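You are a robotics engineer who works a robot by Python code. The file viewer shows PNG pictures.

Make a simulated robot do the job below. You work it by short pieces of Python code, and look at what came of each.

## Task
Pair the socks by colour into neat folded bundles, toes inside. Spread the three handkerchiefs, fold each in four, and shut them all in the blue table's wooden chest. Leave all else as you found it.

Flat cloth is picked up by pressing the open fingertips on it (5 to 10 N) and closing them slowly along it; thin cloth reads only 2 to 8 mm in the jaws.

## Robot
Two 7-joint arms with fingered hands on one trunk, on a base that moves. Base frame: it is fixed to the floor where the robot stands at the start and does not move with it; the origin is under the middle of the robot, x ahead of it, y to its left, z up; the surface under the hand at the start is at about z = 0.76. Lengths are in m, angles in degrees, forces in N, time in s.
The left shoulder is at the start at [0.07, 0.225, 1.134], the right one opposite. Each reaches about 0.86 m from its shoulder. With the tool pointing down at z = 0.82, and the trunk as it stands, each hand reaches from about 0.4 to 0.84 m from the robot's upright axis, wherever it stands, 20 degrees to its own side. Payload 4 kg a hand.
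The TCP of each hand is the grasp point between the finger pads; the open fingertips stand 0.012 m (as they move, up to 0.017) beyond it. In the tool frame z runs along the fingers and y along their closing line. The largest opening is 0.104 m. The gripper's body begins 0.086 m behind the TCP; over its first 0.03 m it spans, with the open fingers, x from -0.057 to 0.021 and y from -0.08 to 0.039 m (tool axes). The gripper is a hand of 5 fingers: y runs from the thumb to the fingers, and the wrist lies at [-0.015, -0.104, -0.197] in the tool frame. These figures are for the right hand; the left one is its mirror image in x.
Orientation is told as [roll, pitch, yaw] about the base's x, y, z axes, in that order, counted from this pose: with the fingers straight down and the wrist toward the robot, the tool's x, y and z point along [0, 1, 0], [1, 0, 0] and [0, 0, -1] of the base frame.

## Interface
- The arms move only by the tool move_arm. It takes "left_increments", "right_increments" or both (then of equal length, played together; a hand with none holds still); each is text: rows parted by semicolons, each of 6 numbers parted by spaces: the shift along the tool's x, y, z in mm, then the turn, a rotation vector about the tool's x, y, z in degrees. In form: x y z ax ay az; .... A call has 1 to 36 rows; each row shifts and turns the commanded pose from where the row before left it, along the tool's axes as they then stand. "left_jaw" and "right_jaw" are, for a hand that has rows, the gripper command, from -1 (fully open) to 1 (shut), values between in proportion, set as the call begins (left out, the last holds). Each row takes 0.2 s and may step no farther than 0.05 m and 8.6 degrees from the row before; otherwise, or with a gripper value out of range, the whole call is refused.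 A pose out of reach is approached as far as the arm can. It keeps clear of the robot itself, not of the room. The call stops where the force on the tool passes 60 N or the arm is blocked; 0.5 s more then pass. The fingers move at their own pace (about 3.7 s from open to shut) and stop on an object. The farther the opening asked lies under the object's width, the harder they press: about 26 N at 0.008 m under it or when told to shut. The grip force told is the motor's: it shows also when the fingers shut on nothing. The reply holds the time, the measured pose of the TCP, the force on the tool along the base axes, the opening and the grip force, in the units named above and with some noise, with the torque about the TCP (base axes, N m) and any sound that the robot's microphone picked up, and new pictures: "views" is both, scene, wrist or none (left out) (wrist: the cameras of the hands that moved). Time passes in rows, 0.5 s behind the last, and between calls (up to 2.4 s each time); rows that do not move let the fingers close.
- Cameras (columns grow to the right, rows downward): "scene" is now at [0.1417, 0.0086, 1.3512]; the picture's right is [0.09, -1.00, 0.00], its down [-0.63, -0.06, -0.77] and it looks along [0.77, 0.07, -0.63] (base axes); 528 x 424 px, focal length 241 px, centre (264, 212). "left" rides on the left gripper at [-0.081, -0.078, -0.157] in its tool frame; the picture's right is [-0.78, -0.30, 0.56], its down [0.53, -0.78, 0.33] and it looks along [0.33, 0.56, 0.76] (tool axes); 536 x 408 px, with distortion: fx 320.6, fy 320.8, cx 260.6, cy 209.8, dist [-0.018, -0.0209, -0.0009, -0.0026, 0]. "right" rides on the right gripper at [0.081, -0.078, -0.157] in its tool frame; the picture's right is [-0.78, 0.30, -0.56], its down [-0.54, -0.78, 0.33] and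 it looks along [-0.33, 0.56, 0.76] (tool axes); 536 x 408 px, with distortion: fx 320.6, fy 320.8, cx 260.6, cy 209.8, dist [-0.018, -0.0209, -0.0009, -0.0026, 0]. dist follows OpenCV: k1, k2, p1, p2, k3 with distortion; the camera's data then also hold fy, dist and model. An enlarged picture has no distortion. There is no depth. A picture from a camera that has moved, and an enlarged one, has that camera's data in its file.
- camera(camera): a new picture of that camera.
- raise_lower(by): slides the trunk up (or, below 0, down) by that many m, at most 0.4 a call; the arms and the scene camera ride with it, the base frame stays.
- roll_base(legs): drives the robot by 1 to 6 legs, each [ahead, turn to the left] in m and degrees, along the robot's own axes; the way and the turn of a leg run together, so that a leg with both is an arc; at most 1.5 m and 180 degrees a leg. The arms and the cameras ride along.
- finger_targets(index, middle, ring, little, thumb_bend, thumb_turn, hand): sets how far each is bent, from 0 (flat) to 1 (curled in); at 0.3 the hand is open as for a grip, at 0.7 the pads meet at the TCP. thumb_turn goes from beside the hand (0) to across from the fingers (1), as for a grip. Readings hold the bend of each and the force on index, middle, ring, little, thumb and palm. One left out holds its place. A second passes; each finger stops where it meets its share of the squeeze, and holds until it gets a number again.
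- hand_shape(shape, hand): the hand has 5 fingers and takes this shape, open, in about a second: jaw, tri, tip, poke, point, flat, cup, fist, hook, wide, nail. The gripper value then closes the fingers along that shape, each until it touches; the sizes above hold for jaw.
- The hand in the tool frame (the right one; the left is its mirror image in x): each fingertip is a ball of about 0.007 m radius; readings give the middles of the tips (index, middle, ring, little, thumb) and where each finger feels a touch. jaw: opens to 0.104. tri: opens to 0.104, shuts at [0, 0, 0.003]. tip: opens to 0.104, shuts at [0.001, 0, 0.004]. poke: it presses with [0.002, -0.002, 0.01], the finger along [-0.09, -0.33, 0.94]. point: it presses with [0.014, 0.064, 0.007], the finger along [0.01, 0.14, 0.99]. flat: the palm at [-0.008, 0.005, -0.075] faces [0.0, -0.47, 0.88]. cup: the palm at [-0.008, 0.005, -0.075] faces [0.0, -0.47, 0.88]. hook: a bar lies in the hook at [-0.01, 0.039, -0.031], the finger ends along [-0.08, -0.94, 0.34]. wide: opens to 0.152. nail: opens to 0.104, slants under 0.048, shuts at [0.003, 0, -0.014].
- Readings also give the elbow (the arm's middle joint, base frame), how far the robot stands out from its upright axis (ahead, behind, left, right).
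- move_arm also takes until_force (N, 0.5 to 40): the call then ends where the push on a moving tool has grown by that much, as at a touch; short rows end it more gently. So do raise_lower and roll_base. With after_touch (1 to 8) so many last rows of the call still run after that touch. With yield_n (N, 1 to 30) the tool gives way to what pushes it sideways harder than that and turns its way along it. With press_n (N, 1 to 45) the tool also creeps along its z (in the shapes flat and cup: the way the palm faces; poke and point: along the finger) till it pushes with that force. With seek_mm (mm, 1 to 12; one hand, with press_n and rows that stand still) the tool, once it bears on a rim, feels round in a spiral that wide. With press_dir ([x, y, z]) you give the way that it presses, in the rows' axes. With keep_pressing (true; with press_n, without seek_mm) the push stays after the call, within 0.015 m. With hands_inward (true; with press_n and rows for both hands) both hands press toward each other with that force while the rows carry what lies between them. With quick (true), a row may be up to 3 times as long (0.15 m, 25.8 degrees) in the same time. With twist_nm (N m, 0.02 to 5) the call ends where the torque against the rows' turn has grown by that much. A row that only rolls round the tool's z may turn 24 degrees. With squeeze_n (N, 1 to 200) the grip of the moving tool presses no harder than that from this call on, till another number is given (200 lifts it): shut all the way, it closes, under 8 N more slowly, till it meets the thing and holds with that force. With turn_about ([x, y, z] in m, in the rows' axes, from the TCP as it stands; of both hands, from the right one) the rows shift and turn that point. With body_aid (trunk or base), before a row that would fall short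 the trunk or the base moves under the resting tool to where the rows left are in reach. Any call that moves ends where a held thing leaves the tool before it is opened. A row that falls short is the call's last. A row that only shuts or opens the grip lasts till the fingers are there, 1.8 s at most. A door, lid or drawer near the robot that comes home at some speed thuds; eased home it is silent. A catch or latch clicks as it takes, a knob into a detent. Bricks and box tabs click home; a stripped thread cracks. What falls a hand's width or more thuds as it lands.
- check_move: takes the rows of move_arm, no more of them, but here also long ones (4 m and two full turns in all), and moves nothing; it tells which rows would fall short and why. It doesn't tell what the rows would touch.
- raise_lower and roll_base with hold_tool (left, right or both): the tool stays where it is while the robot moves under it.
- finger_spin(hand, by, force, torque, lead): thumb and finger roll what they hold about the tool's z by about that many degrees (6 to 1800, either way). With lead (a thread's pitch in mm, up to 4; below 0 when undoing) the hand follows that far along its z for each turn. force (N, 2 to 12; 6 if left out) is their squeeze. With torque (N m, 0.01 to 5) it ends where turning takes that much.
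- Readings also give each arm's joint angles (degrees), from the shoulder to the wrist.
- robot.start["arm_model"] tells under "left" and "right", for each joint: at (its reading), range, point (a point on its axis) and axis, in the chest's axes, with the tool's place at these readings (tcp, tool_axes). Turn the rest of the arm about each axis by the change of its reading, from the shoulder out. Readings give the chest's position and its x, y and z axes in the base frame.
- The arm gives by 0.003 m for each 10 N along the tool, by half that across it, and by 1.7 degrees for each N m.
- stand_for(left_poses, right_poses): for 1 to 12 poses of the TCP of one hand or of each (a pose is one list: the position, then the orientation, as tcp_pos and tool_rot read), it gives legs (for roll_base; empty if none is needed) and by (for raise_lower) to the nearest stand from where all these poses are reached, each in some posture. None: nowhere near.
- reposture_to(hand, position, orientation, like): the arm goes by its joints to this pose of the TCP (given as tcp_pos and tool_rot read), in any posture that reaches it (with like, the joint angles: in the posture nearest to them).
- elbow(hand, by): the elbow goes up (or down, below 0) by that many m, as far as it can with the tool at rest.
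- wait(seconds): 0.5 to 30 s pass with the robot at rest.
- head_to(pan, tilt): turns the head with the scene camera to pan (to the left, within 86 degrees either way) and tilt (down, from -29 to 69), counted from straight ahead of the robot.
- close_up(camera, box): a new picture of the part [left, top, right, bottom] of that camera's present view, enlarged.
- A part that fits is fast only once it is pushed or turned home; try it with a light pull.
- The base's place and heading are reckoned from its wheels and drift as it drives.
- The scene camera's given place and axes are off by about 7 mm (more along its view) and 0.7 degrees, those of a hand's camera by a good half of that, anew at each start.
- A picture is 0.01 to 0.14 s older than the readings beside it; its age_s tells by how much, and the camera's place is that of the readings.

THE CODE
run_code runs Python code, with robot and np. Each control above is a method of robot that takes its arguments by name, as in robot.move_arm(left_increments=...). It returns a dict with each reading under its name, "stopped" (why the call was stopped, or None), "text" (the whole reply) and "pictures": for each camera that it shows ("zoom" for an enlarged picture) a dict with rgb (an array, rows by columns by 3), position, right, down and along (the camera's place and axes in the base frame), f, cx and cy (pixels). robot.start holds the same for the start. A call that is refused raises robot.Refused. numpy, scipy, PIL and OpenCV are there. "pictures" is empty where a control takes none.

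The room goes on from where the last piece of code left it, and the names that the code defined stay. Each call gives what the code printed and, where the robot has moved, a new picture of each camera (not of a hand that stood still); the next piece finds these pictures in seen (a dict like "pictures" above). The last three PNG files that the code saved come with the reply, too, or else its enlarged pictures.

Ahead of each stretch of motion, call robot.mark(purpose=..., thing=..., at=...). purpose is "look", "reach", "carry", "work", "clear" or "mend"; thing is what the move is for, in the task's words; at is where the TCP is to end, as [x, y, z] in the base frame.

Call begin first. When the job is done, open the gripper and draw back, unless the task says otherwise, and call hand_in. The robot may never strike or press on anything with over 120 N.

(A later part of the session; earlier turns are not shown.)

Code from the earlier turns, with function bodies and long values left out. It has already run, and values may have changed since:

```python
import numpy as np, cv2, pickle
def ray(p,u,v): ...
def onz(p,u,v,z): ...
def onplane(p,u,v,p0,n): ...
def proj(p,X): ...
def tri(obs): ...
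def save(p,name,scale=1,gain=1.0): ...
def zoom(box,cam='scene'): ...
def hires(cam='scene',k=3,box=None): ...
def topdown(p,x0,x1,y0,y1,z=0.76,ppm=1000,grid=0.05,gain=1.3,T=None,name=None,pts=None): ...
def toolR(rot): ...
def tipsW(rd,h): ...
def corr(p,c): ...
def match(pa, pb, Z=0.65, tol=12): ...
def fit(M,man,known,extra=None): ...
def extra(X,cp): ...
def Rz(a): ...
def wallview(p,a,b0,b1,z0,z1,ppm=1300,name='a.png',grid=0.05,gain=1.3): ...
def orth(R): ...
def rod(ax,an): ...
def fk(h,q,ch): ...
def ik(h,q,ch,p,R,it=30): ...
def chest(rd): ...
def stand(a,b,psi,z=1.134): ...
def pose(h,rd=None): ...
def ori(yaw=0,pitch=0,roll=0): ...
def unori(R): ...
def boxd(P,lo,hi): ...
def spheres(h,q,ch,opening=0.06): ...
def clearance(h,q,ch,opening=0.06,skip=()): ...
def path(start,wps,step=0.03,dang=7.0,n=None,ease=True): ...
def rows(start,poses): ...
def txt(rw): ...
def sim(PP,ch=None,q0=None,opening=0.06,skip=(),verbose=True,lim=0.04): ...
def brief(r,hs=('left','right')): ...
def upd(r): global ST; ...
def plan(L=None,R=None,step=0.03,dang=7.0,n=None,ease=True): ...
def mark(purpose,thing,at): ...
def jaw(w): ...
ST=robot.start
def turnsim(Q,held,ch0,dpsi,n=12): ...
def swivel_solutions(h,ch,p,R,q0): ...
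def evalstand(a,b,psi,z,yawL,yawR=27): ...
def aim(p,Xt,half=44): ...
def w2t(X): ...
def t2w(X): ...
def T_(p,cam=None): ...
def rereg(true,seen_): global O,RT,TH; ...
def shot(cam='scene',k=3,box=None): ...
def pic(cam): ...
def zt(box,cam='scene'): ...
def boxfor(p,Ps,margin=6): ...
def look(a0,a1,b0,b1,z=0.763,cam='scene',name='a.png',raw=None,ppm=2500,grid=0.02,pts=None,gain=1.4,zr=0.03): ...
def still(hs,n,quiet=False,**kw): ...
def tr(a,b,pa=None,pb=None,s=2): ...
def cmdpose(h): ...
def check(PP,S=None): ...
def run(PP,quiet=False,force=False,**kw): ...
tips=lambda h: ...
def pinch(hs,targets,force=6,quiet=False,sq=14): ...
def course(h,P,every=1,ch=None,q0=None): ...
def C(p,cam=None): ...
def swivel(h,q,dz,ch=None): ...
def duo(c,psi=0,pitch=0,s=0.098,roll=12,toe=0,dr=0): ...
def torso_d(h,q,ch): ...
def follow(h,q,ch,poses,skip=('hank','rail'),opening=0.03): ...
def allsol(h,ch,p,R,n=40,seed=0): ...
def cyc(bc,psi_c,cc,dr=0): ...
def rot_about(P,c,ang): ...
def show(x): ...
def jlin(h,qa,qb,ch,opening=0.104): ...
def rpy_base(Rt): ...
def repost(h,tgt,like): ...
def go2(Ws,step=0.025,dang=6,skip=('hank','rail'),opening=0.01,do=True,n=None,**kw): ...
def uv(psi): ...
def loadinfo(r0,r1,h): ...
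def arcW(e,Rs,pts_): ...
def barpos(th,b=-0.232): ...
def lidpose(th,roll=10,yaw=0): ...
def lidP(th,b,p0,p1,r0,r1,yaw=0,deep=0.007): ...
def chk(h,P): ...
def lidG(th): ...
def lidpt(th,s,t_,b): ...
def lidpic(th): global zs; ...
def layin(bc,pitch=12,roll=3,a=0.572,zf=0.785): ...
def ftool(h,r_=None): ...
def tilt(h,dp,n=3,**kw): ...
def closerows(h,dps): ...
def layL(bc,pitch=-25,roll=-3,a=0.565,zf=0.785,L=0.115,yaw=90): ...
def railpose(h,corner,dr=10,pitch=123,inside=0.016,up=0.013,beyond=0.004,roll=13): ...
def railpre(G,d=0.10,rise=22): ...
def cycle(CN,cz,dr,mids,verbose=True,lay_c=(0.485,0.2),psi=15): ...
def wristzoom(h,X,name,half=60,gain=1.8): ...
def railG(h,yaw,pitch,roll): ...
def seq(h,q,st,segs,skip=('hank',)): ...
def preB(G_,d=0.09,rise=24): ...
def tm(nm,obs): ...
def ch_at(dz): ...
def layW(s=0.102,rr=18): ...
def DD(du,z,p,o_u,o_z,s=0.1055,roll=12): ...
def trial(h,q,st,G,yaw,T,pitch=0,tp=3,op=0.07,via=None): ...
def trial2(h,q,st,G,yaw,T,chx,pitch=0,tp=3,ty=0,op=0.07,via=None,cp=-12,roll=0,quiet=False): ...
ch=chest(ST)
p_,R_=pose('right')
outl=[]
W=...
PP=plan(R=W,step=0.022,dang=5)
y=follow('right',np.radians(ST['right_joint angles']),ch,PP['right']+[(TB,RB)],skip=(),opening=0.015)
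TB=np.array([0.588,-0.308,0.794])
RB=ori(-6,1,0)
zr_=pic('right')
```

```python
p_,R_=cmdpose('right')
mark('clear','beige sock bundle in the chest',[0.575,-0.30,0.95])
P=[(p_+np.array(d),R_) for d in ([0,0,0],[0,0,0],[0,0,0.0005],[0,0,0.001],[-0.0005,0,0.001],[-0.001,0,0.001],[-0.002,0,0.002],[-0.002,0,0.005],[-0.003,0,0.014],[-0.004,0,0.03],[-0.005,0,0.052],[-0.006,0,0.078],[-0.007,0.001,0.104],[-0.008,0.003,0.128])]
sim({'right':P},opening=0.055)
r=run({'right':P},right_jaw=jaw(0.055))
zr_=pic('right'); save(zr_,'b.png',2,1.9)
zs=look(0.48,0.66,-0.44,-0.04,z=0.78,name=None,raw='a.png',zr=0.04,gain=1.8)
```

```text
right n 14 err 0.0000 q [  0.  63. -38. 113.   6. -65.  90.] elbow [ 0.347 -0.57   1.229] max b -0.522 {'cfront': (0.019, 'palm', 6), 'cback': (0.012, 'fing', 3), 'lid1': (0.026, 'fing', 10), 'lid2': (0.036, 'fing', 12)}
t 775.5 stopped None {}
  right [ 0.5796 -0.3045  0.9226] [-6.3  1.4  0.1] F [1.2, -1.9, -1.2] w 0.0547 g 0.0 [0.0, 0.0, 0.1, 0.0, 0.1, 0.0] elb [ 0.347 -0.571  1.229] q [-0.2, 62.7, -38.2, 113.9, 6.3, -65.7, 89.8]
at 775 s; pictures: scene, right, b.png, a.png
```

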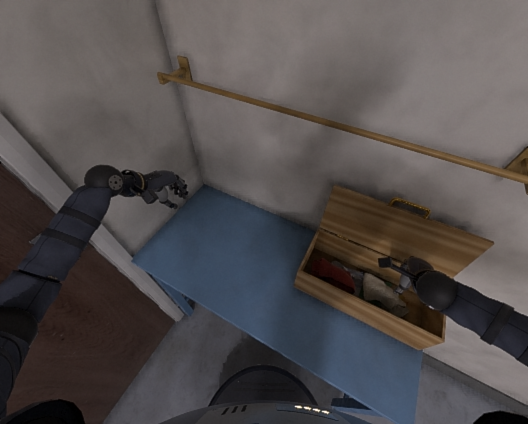

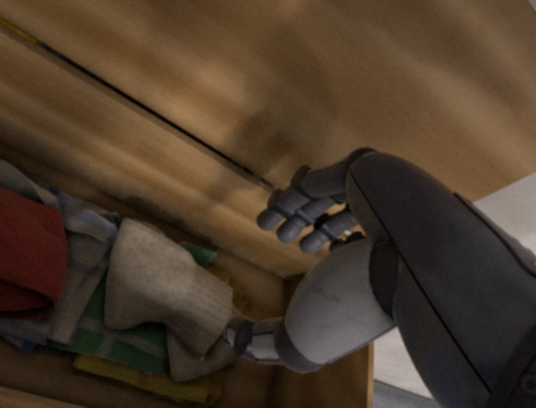

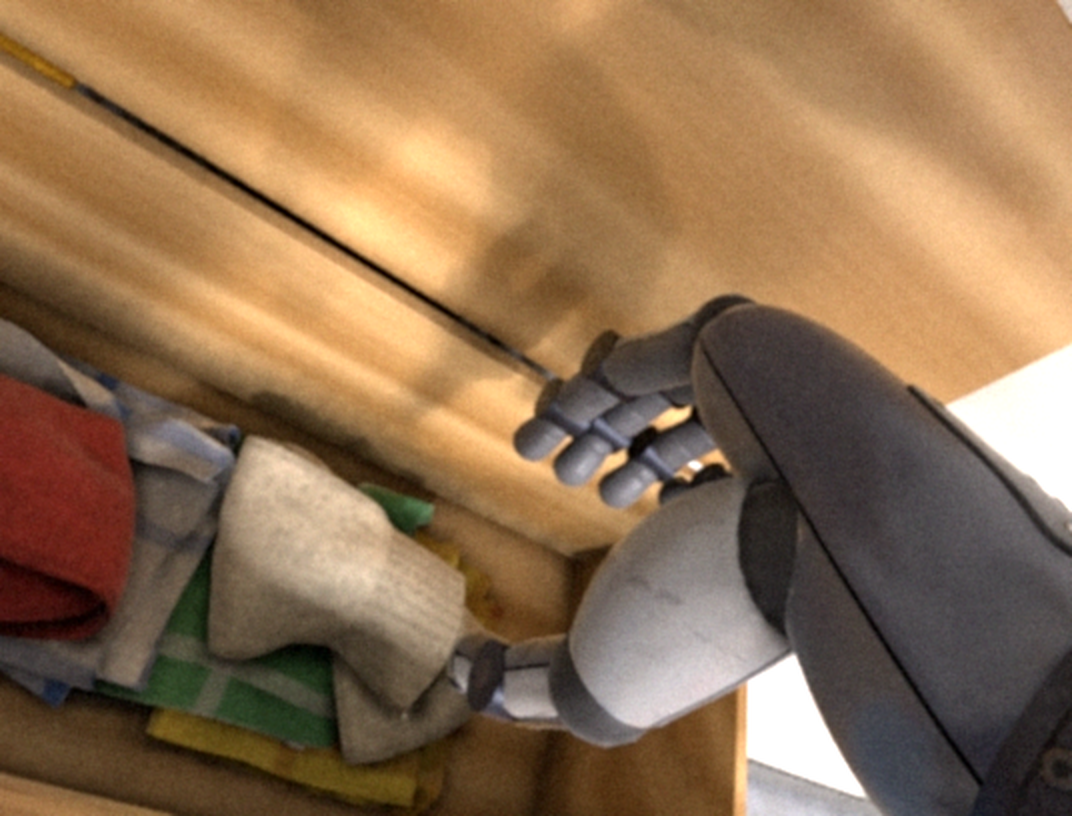

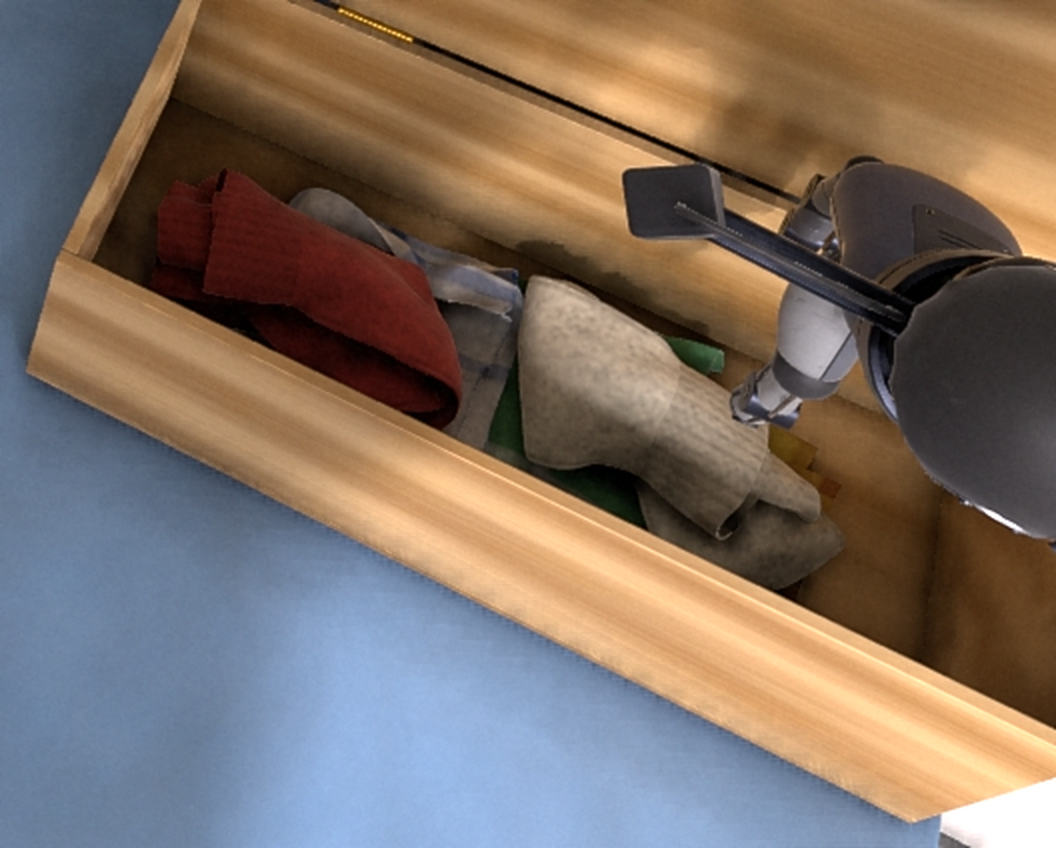

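```python
zs1=look(0.53,0.65,-0.41,-0.22,z=0.78,name=None,raw='a.png',zr=0.04,gain=1.9)
zr1=zt([70,190,270,407],'right'); save(zr1,'b.png',2,2.0)
zs2=look(0.53,0.65,-0.25,-0.05,z=0.78,name=None,raw='c.png',zr=0.04,gain=2.3)
for nm,a_,b_ in [('beige cuff near corner',(722,537),(403,712)),('beige far-left corner',(533,277),(243,437)),('beige near-left',(535,462),(215,652)),('beige cuff far',(768,432),(464,578)),('red fold far',(422,268),(122,422)),('red fold near',(448,426),(85,636)),('green corner',(724,352),(434,507)),('blue far right',(518,271),(238,428))]:
    tm(nm,[(zs,a_),(zr_,b_)])
```

```text
beige cuff near corner [ 0.5377 -0.3334  0.8125] [0.0011 0.0011]
beige far-left corner [ 0.6136 -0.2288  0.8235] [0.0001 0.0001]
beige near-left [ 0.5399 -0.2569  0.7956] [0.0003 0.0003]
beige cuff far [ 0.6027 -0.3482  0.8025] [0.0006 0.0006]
red fold far [ 0.6139 -0.1858  0.7857] [0.0006 0.0006]
red fold near [ 0.5301 -0.2139  0.8106] [0.0008 0.0008]
green corner [ 0.6259 -0.3195  0.8122] [0.0002 0.0002]
blue far right [ 0.6265 -0.2262  0.8006] [0.0007 0.0007]
at 775 s; pictures: a.png, b.png, c.png
```

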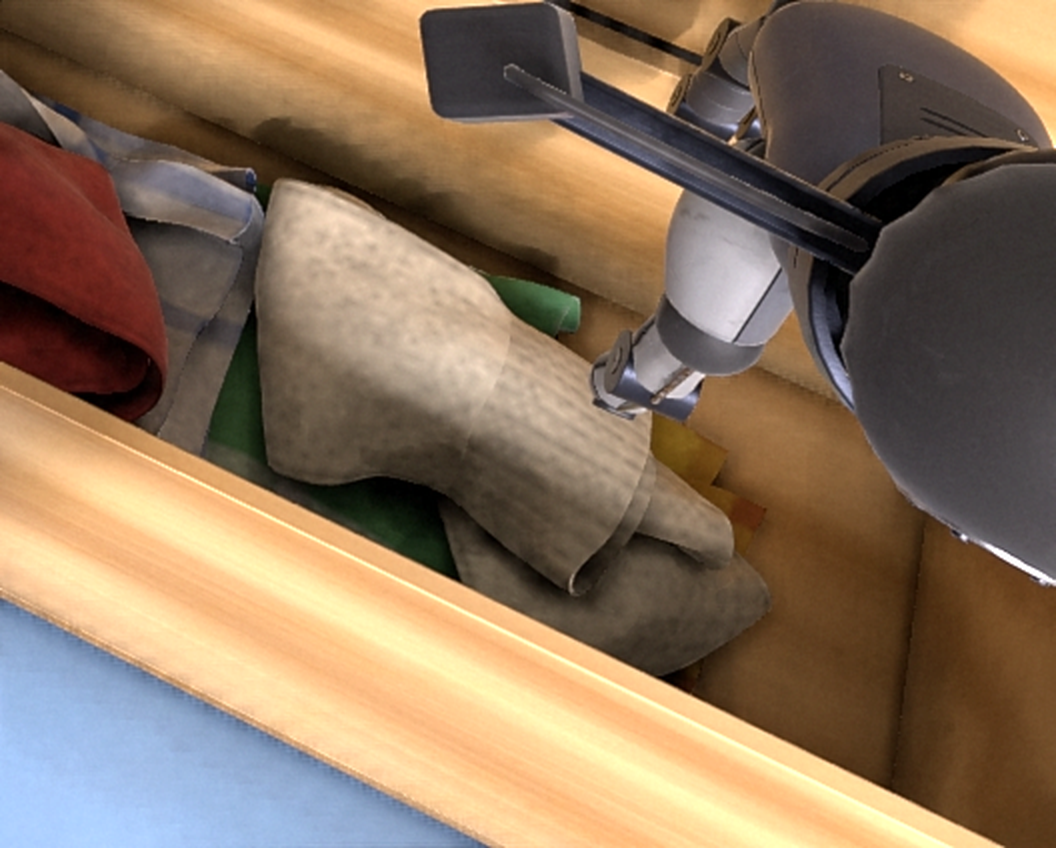

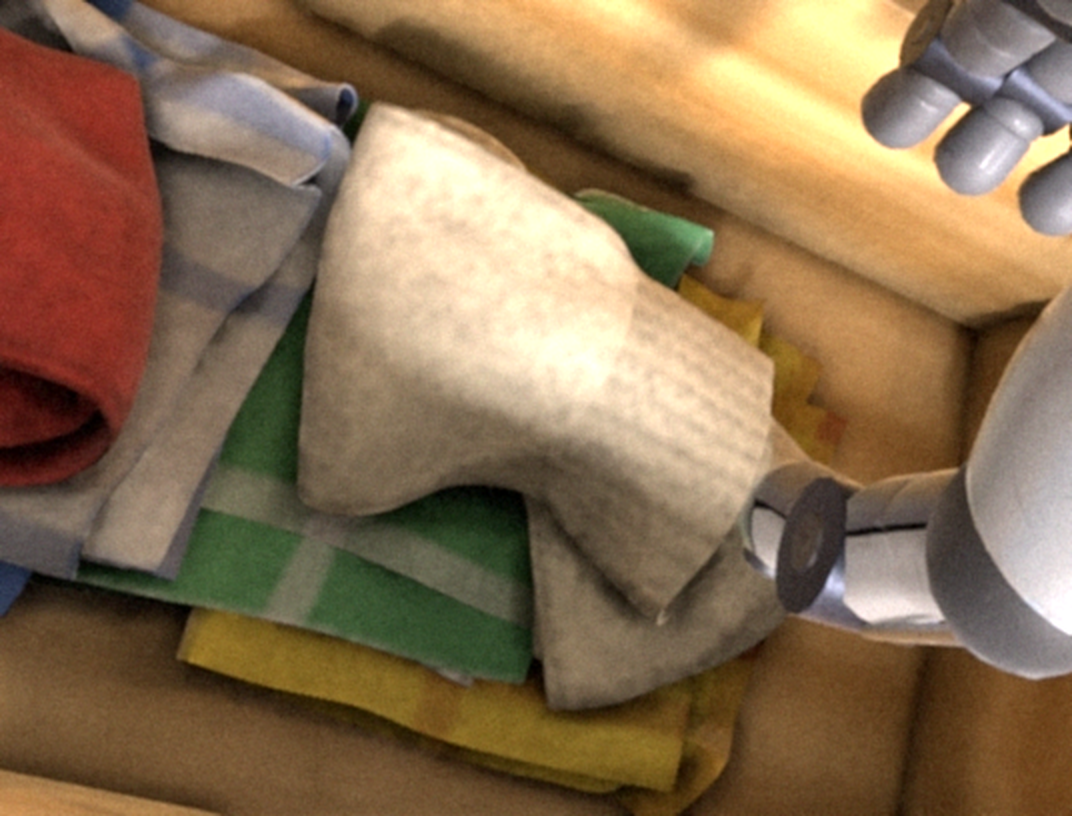

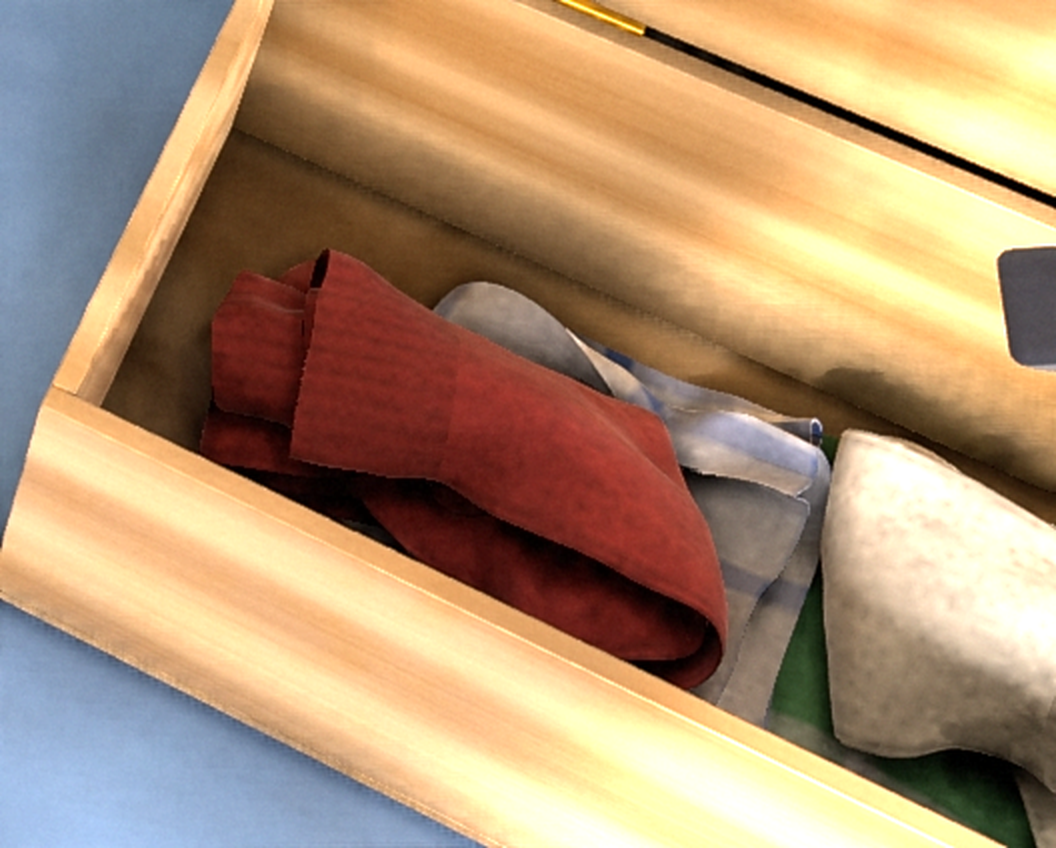

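```python
TP=np.array([0.596,-0.272,0.797]); RP=ori(-5,3,0)
PP=plan(R=[(TP+[-0.003,-0.004,0.075],RP),(TP+[0,0,0.035],RP),(TP,RP)],step=0.014); sim(PP,opening=0.022)
mark('work','pat the beige bundle and green handkerchief flat',TP)
r=run(PP,right_jaw=jaw(0.022),until_force=7); ftool('right')
r=still('right',4,press_n=7,quiet=True); ftool('right')
zr_=pic('right'); save(zr_,'b.png',2,1.9)
```

```text
right n 11 err 0.0002 q [  5.  44. -45.  87.  -8. -53.  90.] elbow [ 0.332 -0.5    1.146] max b -0.500 {'cfront': (0.023, 'wrist', 10), 'cback': (0.011, 'fing', 7), 'lid1': (0.02, 'fing', 6), 'lid2': (0.033, 'fing', 3)}
t 781.4 stopped None {}
  right [ 0.5951 -0.272   0.798 ] [-4.7  2.9 -0.1] F [1.4, -2.0, 5.2] w 0.0243 g 2.7 [0.1, 0.0, 0.0, 0.1, 0.1, 0.0] elb [ 0.332 -0.501  1.146] q [4.5, 43.9, -44.2, 87.2, -7.9, -52.8, 89.4]
right [ 0.5951 -0.272   0.798 ] [-4.7  2.9 -0.1] Ft [-2.3  1.  -5.2] Mt [ 0.05  0.33 -0.24] tip z [24.4 25.1 28.9 40.9 25.6]
right [ 0.5963 -0.2728  0.7965] [-4.7  2.9 -0.1] Ft [-1.6  1.8 -6.4] Mt [ 0.05  0.28 -0.28] tip z [23.3 24.8 26.4 39.1 24.3]
at 783 s; pictures: scene, right, b.png
```

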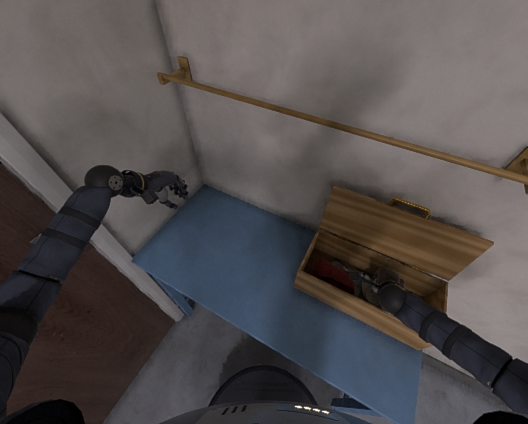

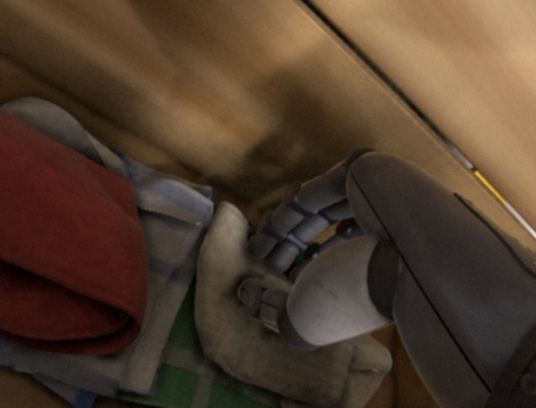

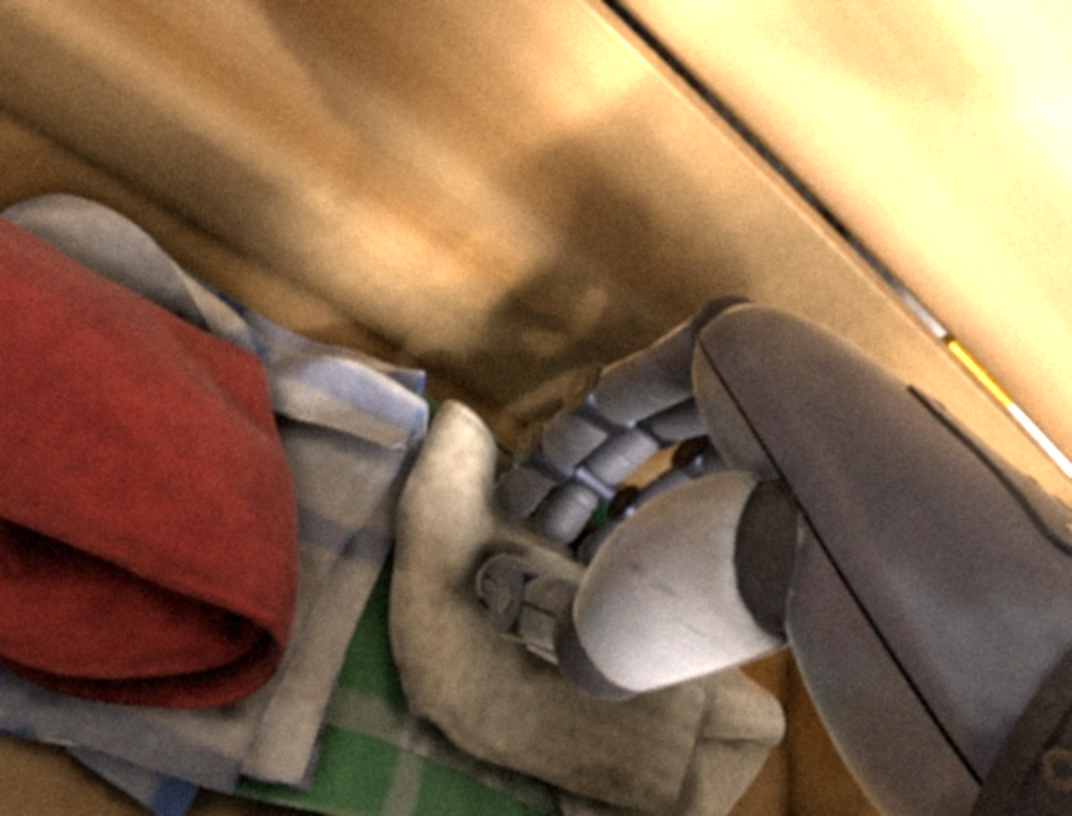

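```python
p_,R_=pose('right')
mark('clear','beige sock bundle in the chest',[0.578,-0.245,0.95])
PP=plan(R=[(p_+[0,0,0.03],R_),(p_+[-0.005,0.004,0.09],ori(-4,2,0)),(np.array([0.578,-0.245,0.95]),ori(-2,3,0))],step=0.022); sim(PP,opening=0.028)
r=run(PP,right_jaw=jaw(0.028))
zs=look(0.53,0.65,-0.41,-0.05,z=0.78,name=None,raw='a.png',zr=0.04,gain=1.9)
zr_=pic('right'); save(zr_,'b.png',2,1.9)
zr1=zt([20,200,330,407],'right'); save(zr1,'c.png',2,2.0)
```

```text
right n 9 err 0.0002 q [  6.  56. -40. 117.   5. -74.  83.] elbow [ 0.356 -0.542  1.2  ] max b -0.505 {'cfront': (0.03, 'palm', 0), 'cback': (0.01, 'fing', 1), 'lid1': (0.019, 'fing', 2), 'lid2': (0.031, 'fing', 4)}
t 785.9 stopped None {}
  right [ 0.5781 -0.2452  0.9501] [-2.   3.1 -0.2] F [-0.4, -0.7, 0.7] w 0.0277 g 0.1 [0.1, 0.0, 0.0, 0.0, 0.1, 0.0] elb [ 0.355 -0.542  1.198] q [6.0, 55.7, -39.6, 117.4, 4.8, -73.9, 82.6]
at 786 s; pictures: scene, right, a.png, b.png, c.png
```

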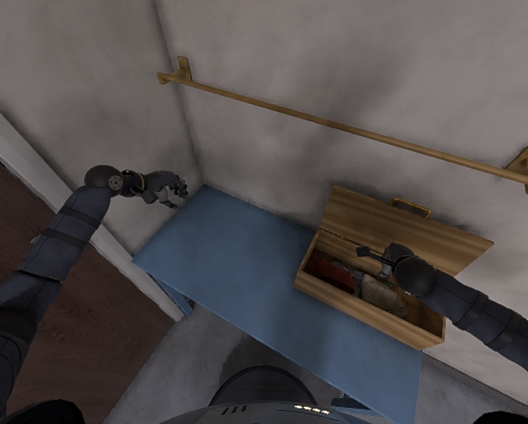

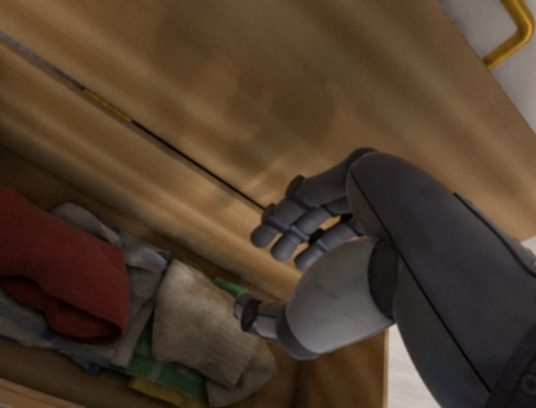

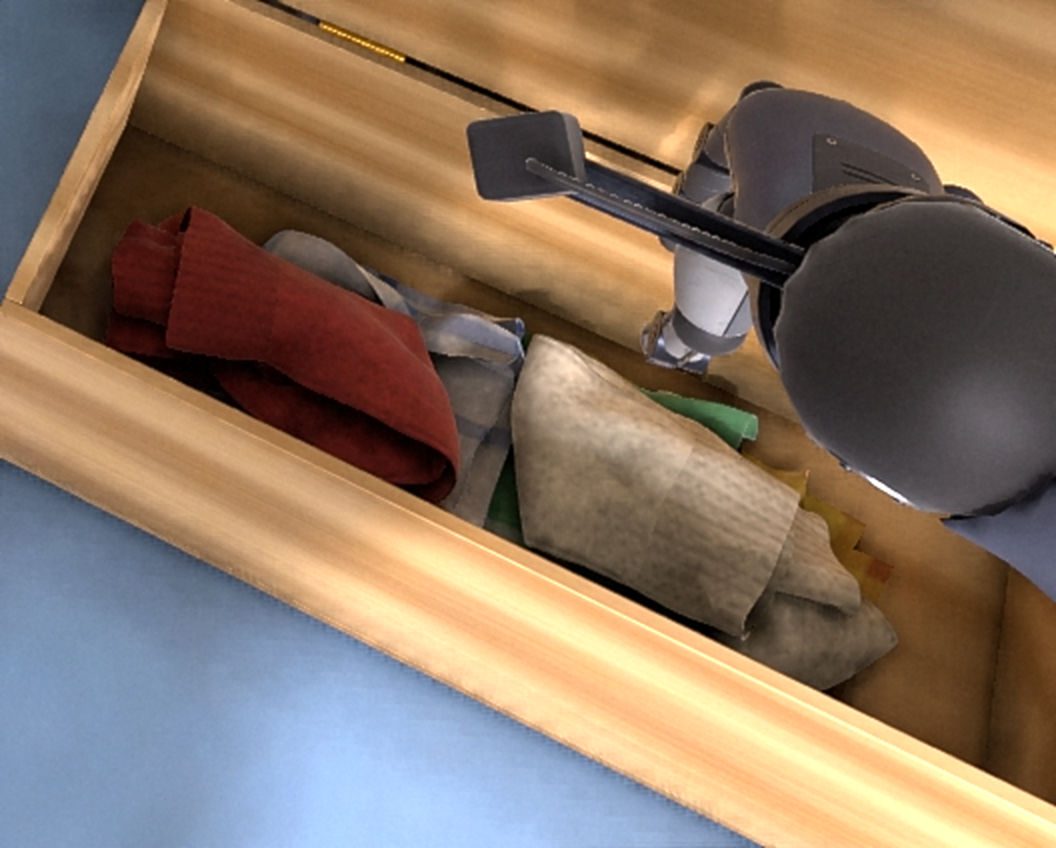

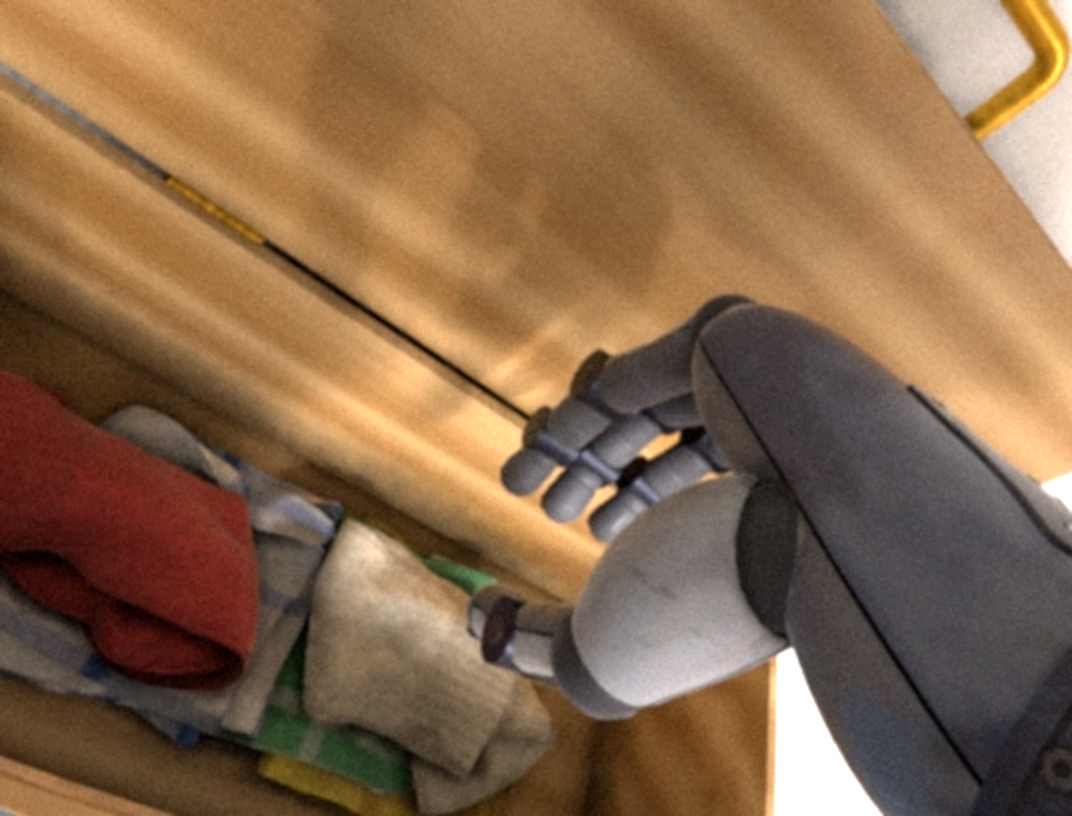

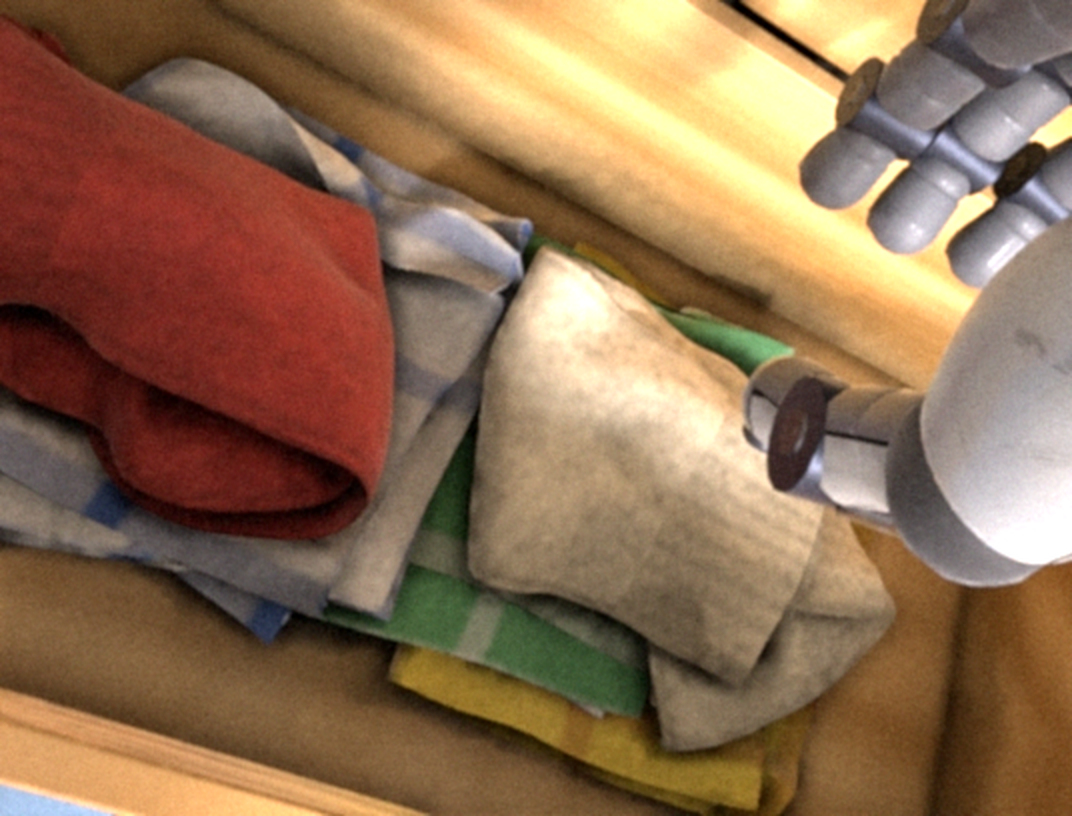

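```python
for nm,(uu,vv) in dict(top=(327,613),second=(388,620),bluecorner=(271,641),other=(292,612),green1=(640,716),green2=(605,716)).items():
    print(nm,onz(zr1,uu/2,vv/2,0.778).round(4))
zr2=zt([60,335,150,400],'right'); save(zr2,'a.png',2,2.6)
for nm,a_,b_ in [('red top near edge kink',(262,362),(48,310)),('red fold near',(452,490),(362,505)),('red fold far',(416,320),(375,212)),('beige far-left',(537,336),(543,250)),('beige cuff near',(745,637),(737,686))]:
    tm(nm,[(zs,a_),(zr1,b_)])
topdown(zs,0.50,0.66,-0.26,-0.04,z=0.81,name='b.png',ppm=4000,grid=0.02,gain=2.0)
```

```text
top [ 0.5168 -0.226   0.778 ]
second [ 0.5198 -0.2412  0.778 ]
bluecorner [ 0.5074 -0.2166  0.778 ]
other [ 0.5145 -0.218   0.778 ]
green1 [ 0.5184 -0.3196  0.778 ]
green2 [ 0.5156 -0.3091  0.778 ]
red top near edge kink [ 0.5528 -0.1328  0.8041] [0.0018 0.0018]
red fold near [ 0.5388 -0.2173  0.8029] [0.0002 0.0002]
red fold far [ 0.6106 -0.1855  0.792 ] [0.0005 0.0005]
beige far-left [ 0.6119 -0.2279  0.8198] [0.0004 0.0004]
beige cuff near [ 0.5307 -0.3296  0.8124] [0.0016 0.0016]
at 786 s; pictures: a.png, b.png
```

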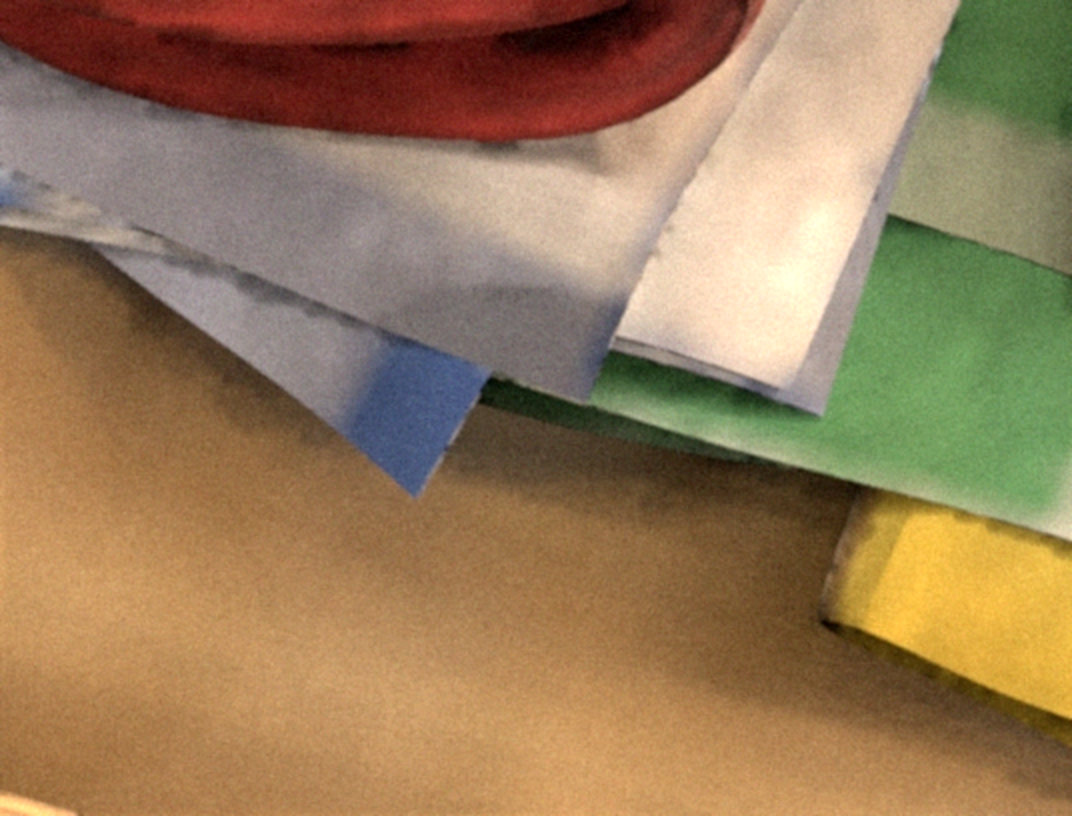

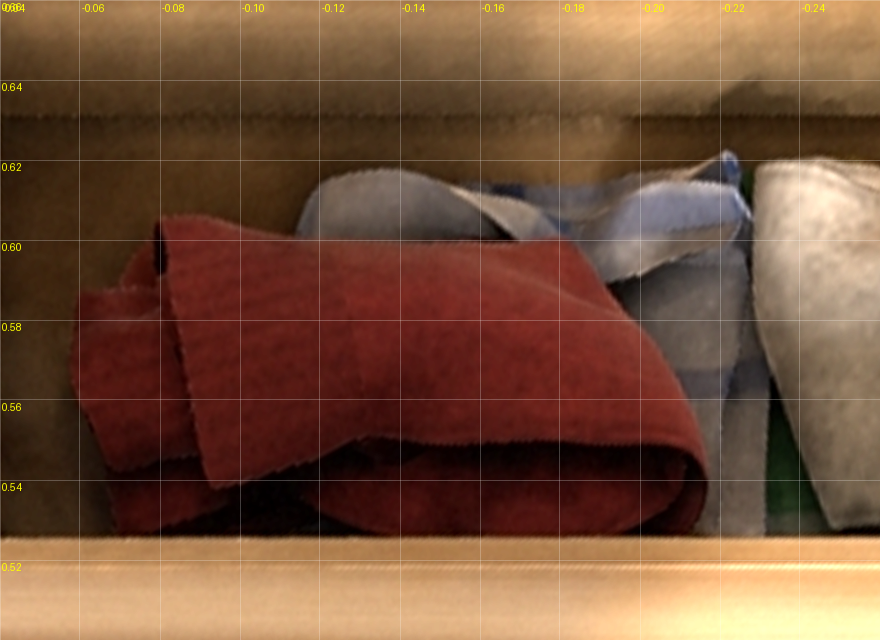

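```python
TP=np.array([0.574,-0.138,0.796]); RP=ori(0,-4,0)
PP=plan(R=[(np.array([0.575,-0.175,0.905]),ori(-1,-1,0)),(TP+[0,0,0.05],RP)],step=0.022)
P2=path(PP['right'][-1],[(TP,RP)],0.009)
sim({'right':list(PP['right'])+list(P2)},opening=0.02)
mark('work','pat the red bundle flat',TP)
r=run(PP,right_jaw=jaw(0.02),quiet=True)
r=run({'right':P2},until_force=6); ftool('right')
r=still('right',3,press_n=6,quiet=True); ftool('right')
zr_=pic('right'); save(zr_,'b.png',2,1.9)
```

```text
right n 15 err 0.0002 q [ 16.  29. -50.  82.  -2. -62.  79.] elbow [ 0.352 -0.412  1.111] max b -0.412 {'cfront': (0.02, 'thumb', 14), 'cback': (0.028, 'fing', 14), 'lid1': (0.037, 'fing', 8)}
t 790.6 stopped None {}
  right [ 0.5745 -0.1372  0.7966] [-0.2 -4.   0.1] F [-0.3, -1.7, 4.6] w 0.019 g 0.0 [0.0, 0.0, 0.0, 0.0, 0.0, 0.0] elb [ 0.353 -0.411  1.112] q [16.0, 29.4, -50.1, 81.4, -1.5, -61.6, 79.4]
right [ 0.5745 -0.1372  0.7966] [-0.2 -4.   0.1] Ft [-1.5 -1.2 -4.5] Mt [-0.19  0.11 -0.19] tip z [21.5 21.5 24.  37.8 24.8]
right [ 0.5747 -0.1373  0.7948] [-0.2 -4.   0.2] Ft [-1.6  0.1 -3.6] Mt [-0.17  0.16 -0.19] tip z [20.3 21.4 23.5 35.8 24. ]
at 792 s; pictures: scene, right, b.png
```

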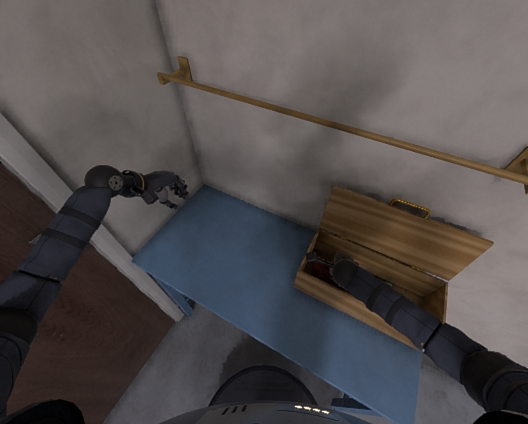

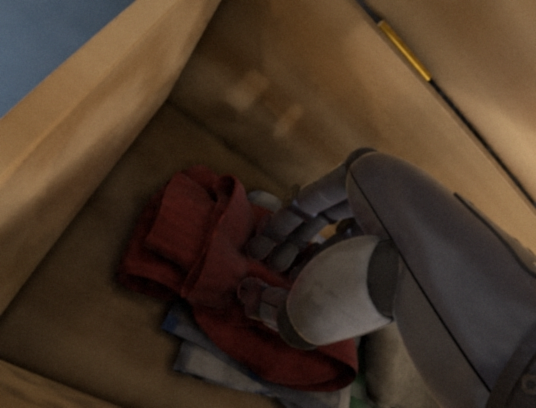

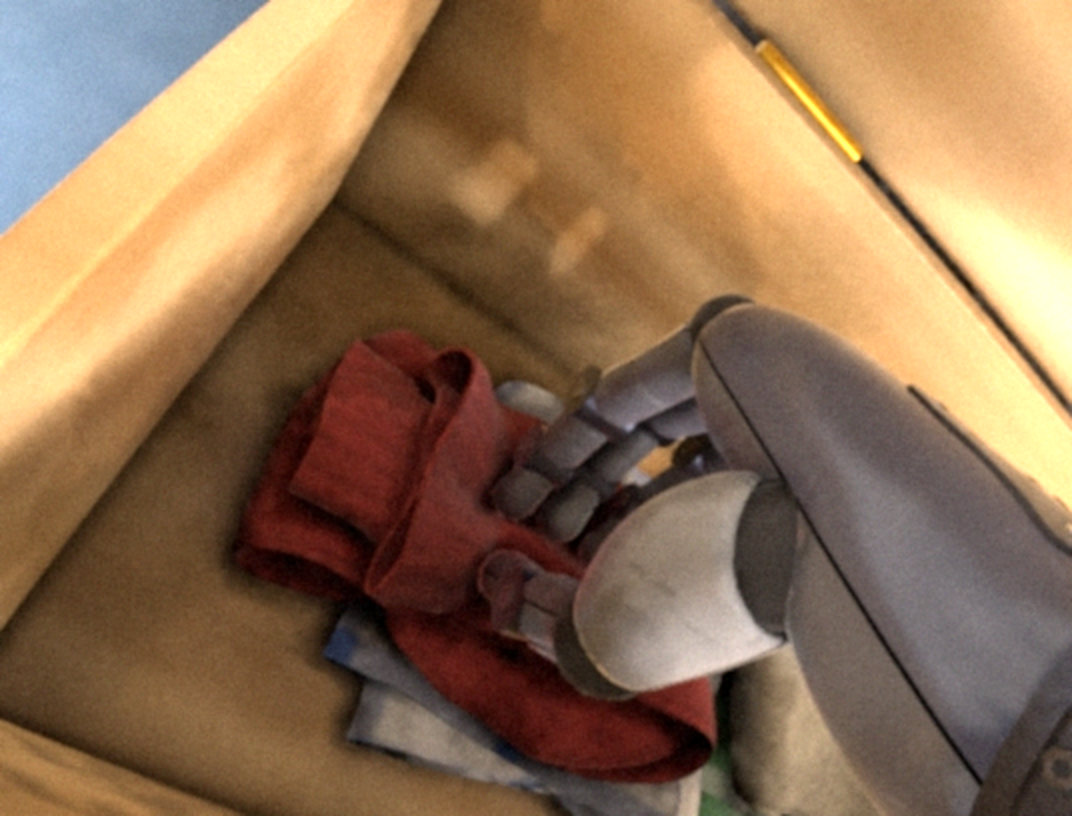

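```python
p_,R_=pose('right')
mark('reach','chest lid handle',lidG(100)[0])
PP=plan(R=[(p_+[0,0,0.035],R_),(p_+[0.002,-0.012,0.10],ori(0,0,0)),(np.array([0.585,-0.178,0.965]),ori(0,6,-3))],step=0.024); sim(PP,opening=0.028)
r=run(PP,right_jaw=jaw(0.028))
zs=look(0.53,0.65,-0.41,-0.05,z=0.78,name=None,raw='a.png',zr=0.04,gain=1.9)
zr1=zt([20,180,330,407],'right'); save(zr1,'c.png',2,2.2)
zh=look(0.67,0.73,-0.31,-0.16,z=1.06,name=None,raw='b.png',zr=0.05,gain=1.3)
```

```text
right n 9 err 0.0001 q [ 15.  44. -45. 115.  -1. -84.  77.] elbow [ 0.373 -0.481  1.158] max b -0.415 {'cfront': (0.021, 'thumb', 0), 'cback': (0.026, 'fing', 1), 'lid1': (0.035, 'fing', 2)}
t 795.2 stopped None {}
  right [ 0.5871 -0.1764  0.9655] [ 0.4  5.9 -3.1] F [0.1, -1.2, -0.5] w 0.0281 g 0.1 [0.0, 0.1, 0.0, 0.0, 0.0, 0.0] elb [ 0.371 -0.479  1.156] q [15.3, 43.5, -44.4, 114.3, -1.0, -83.8, 75.8]
at 795 s; pictures: scene, right, a.png, c.png, b.png
```

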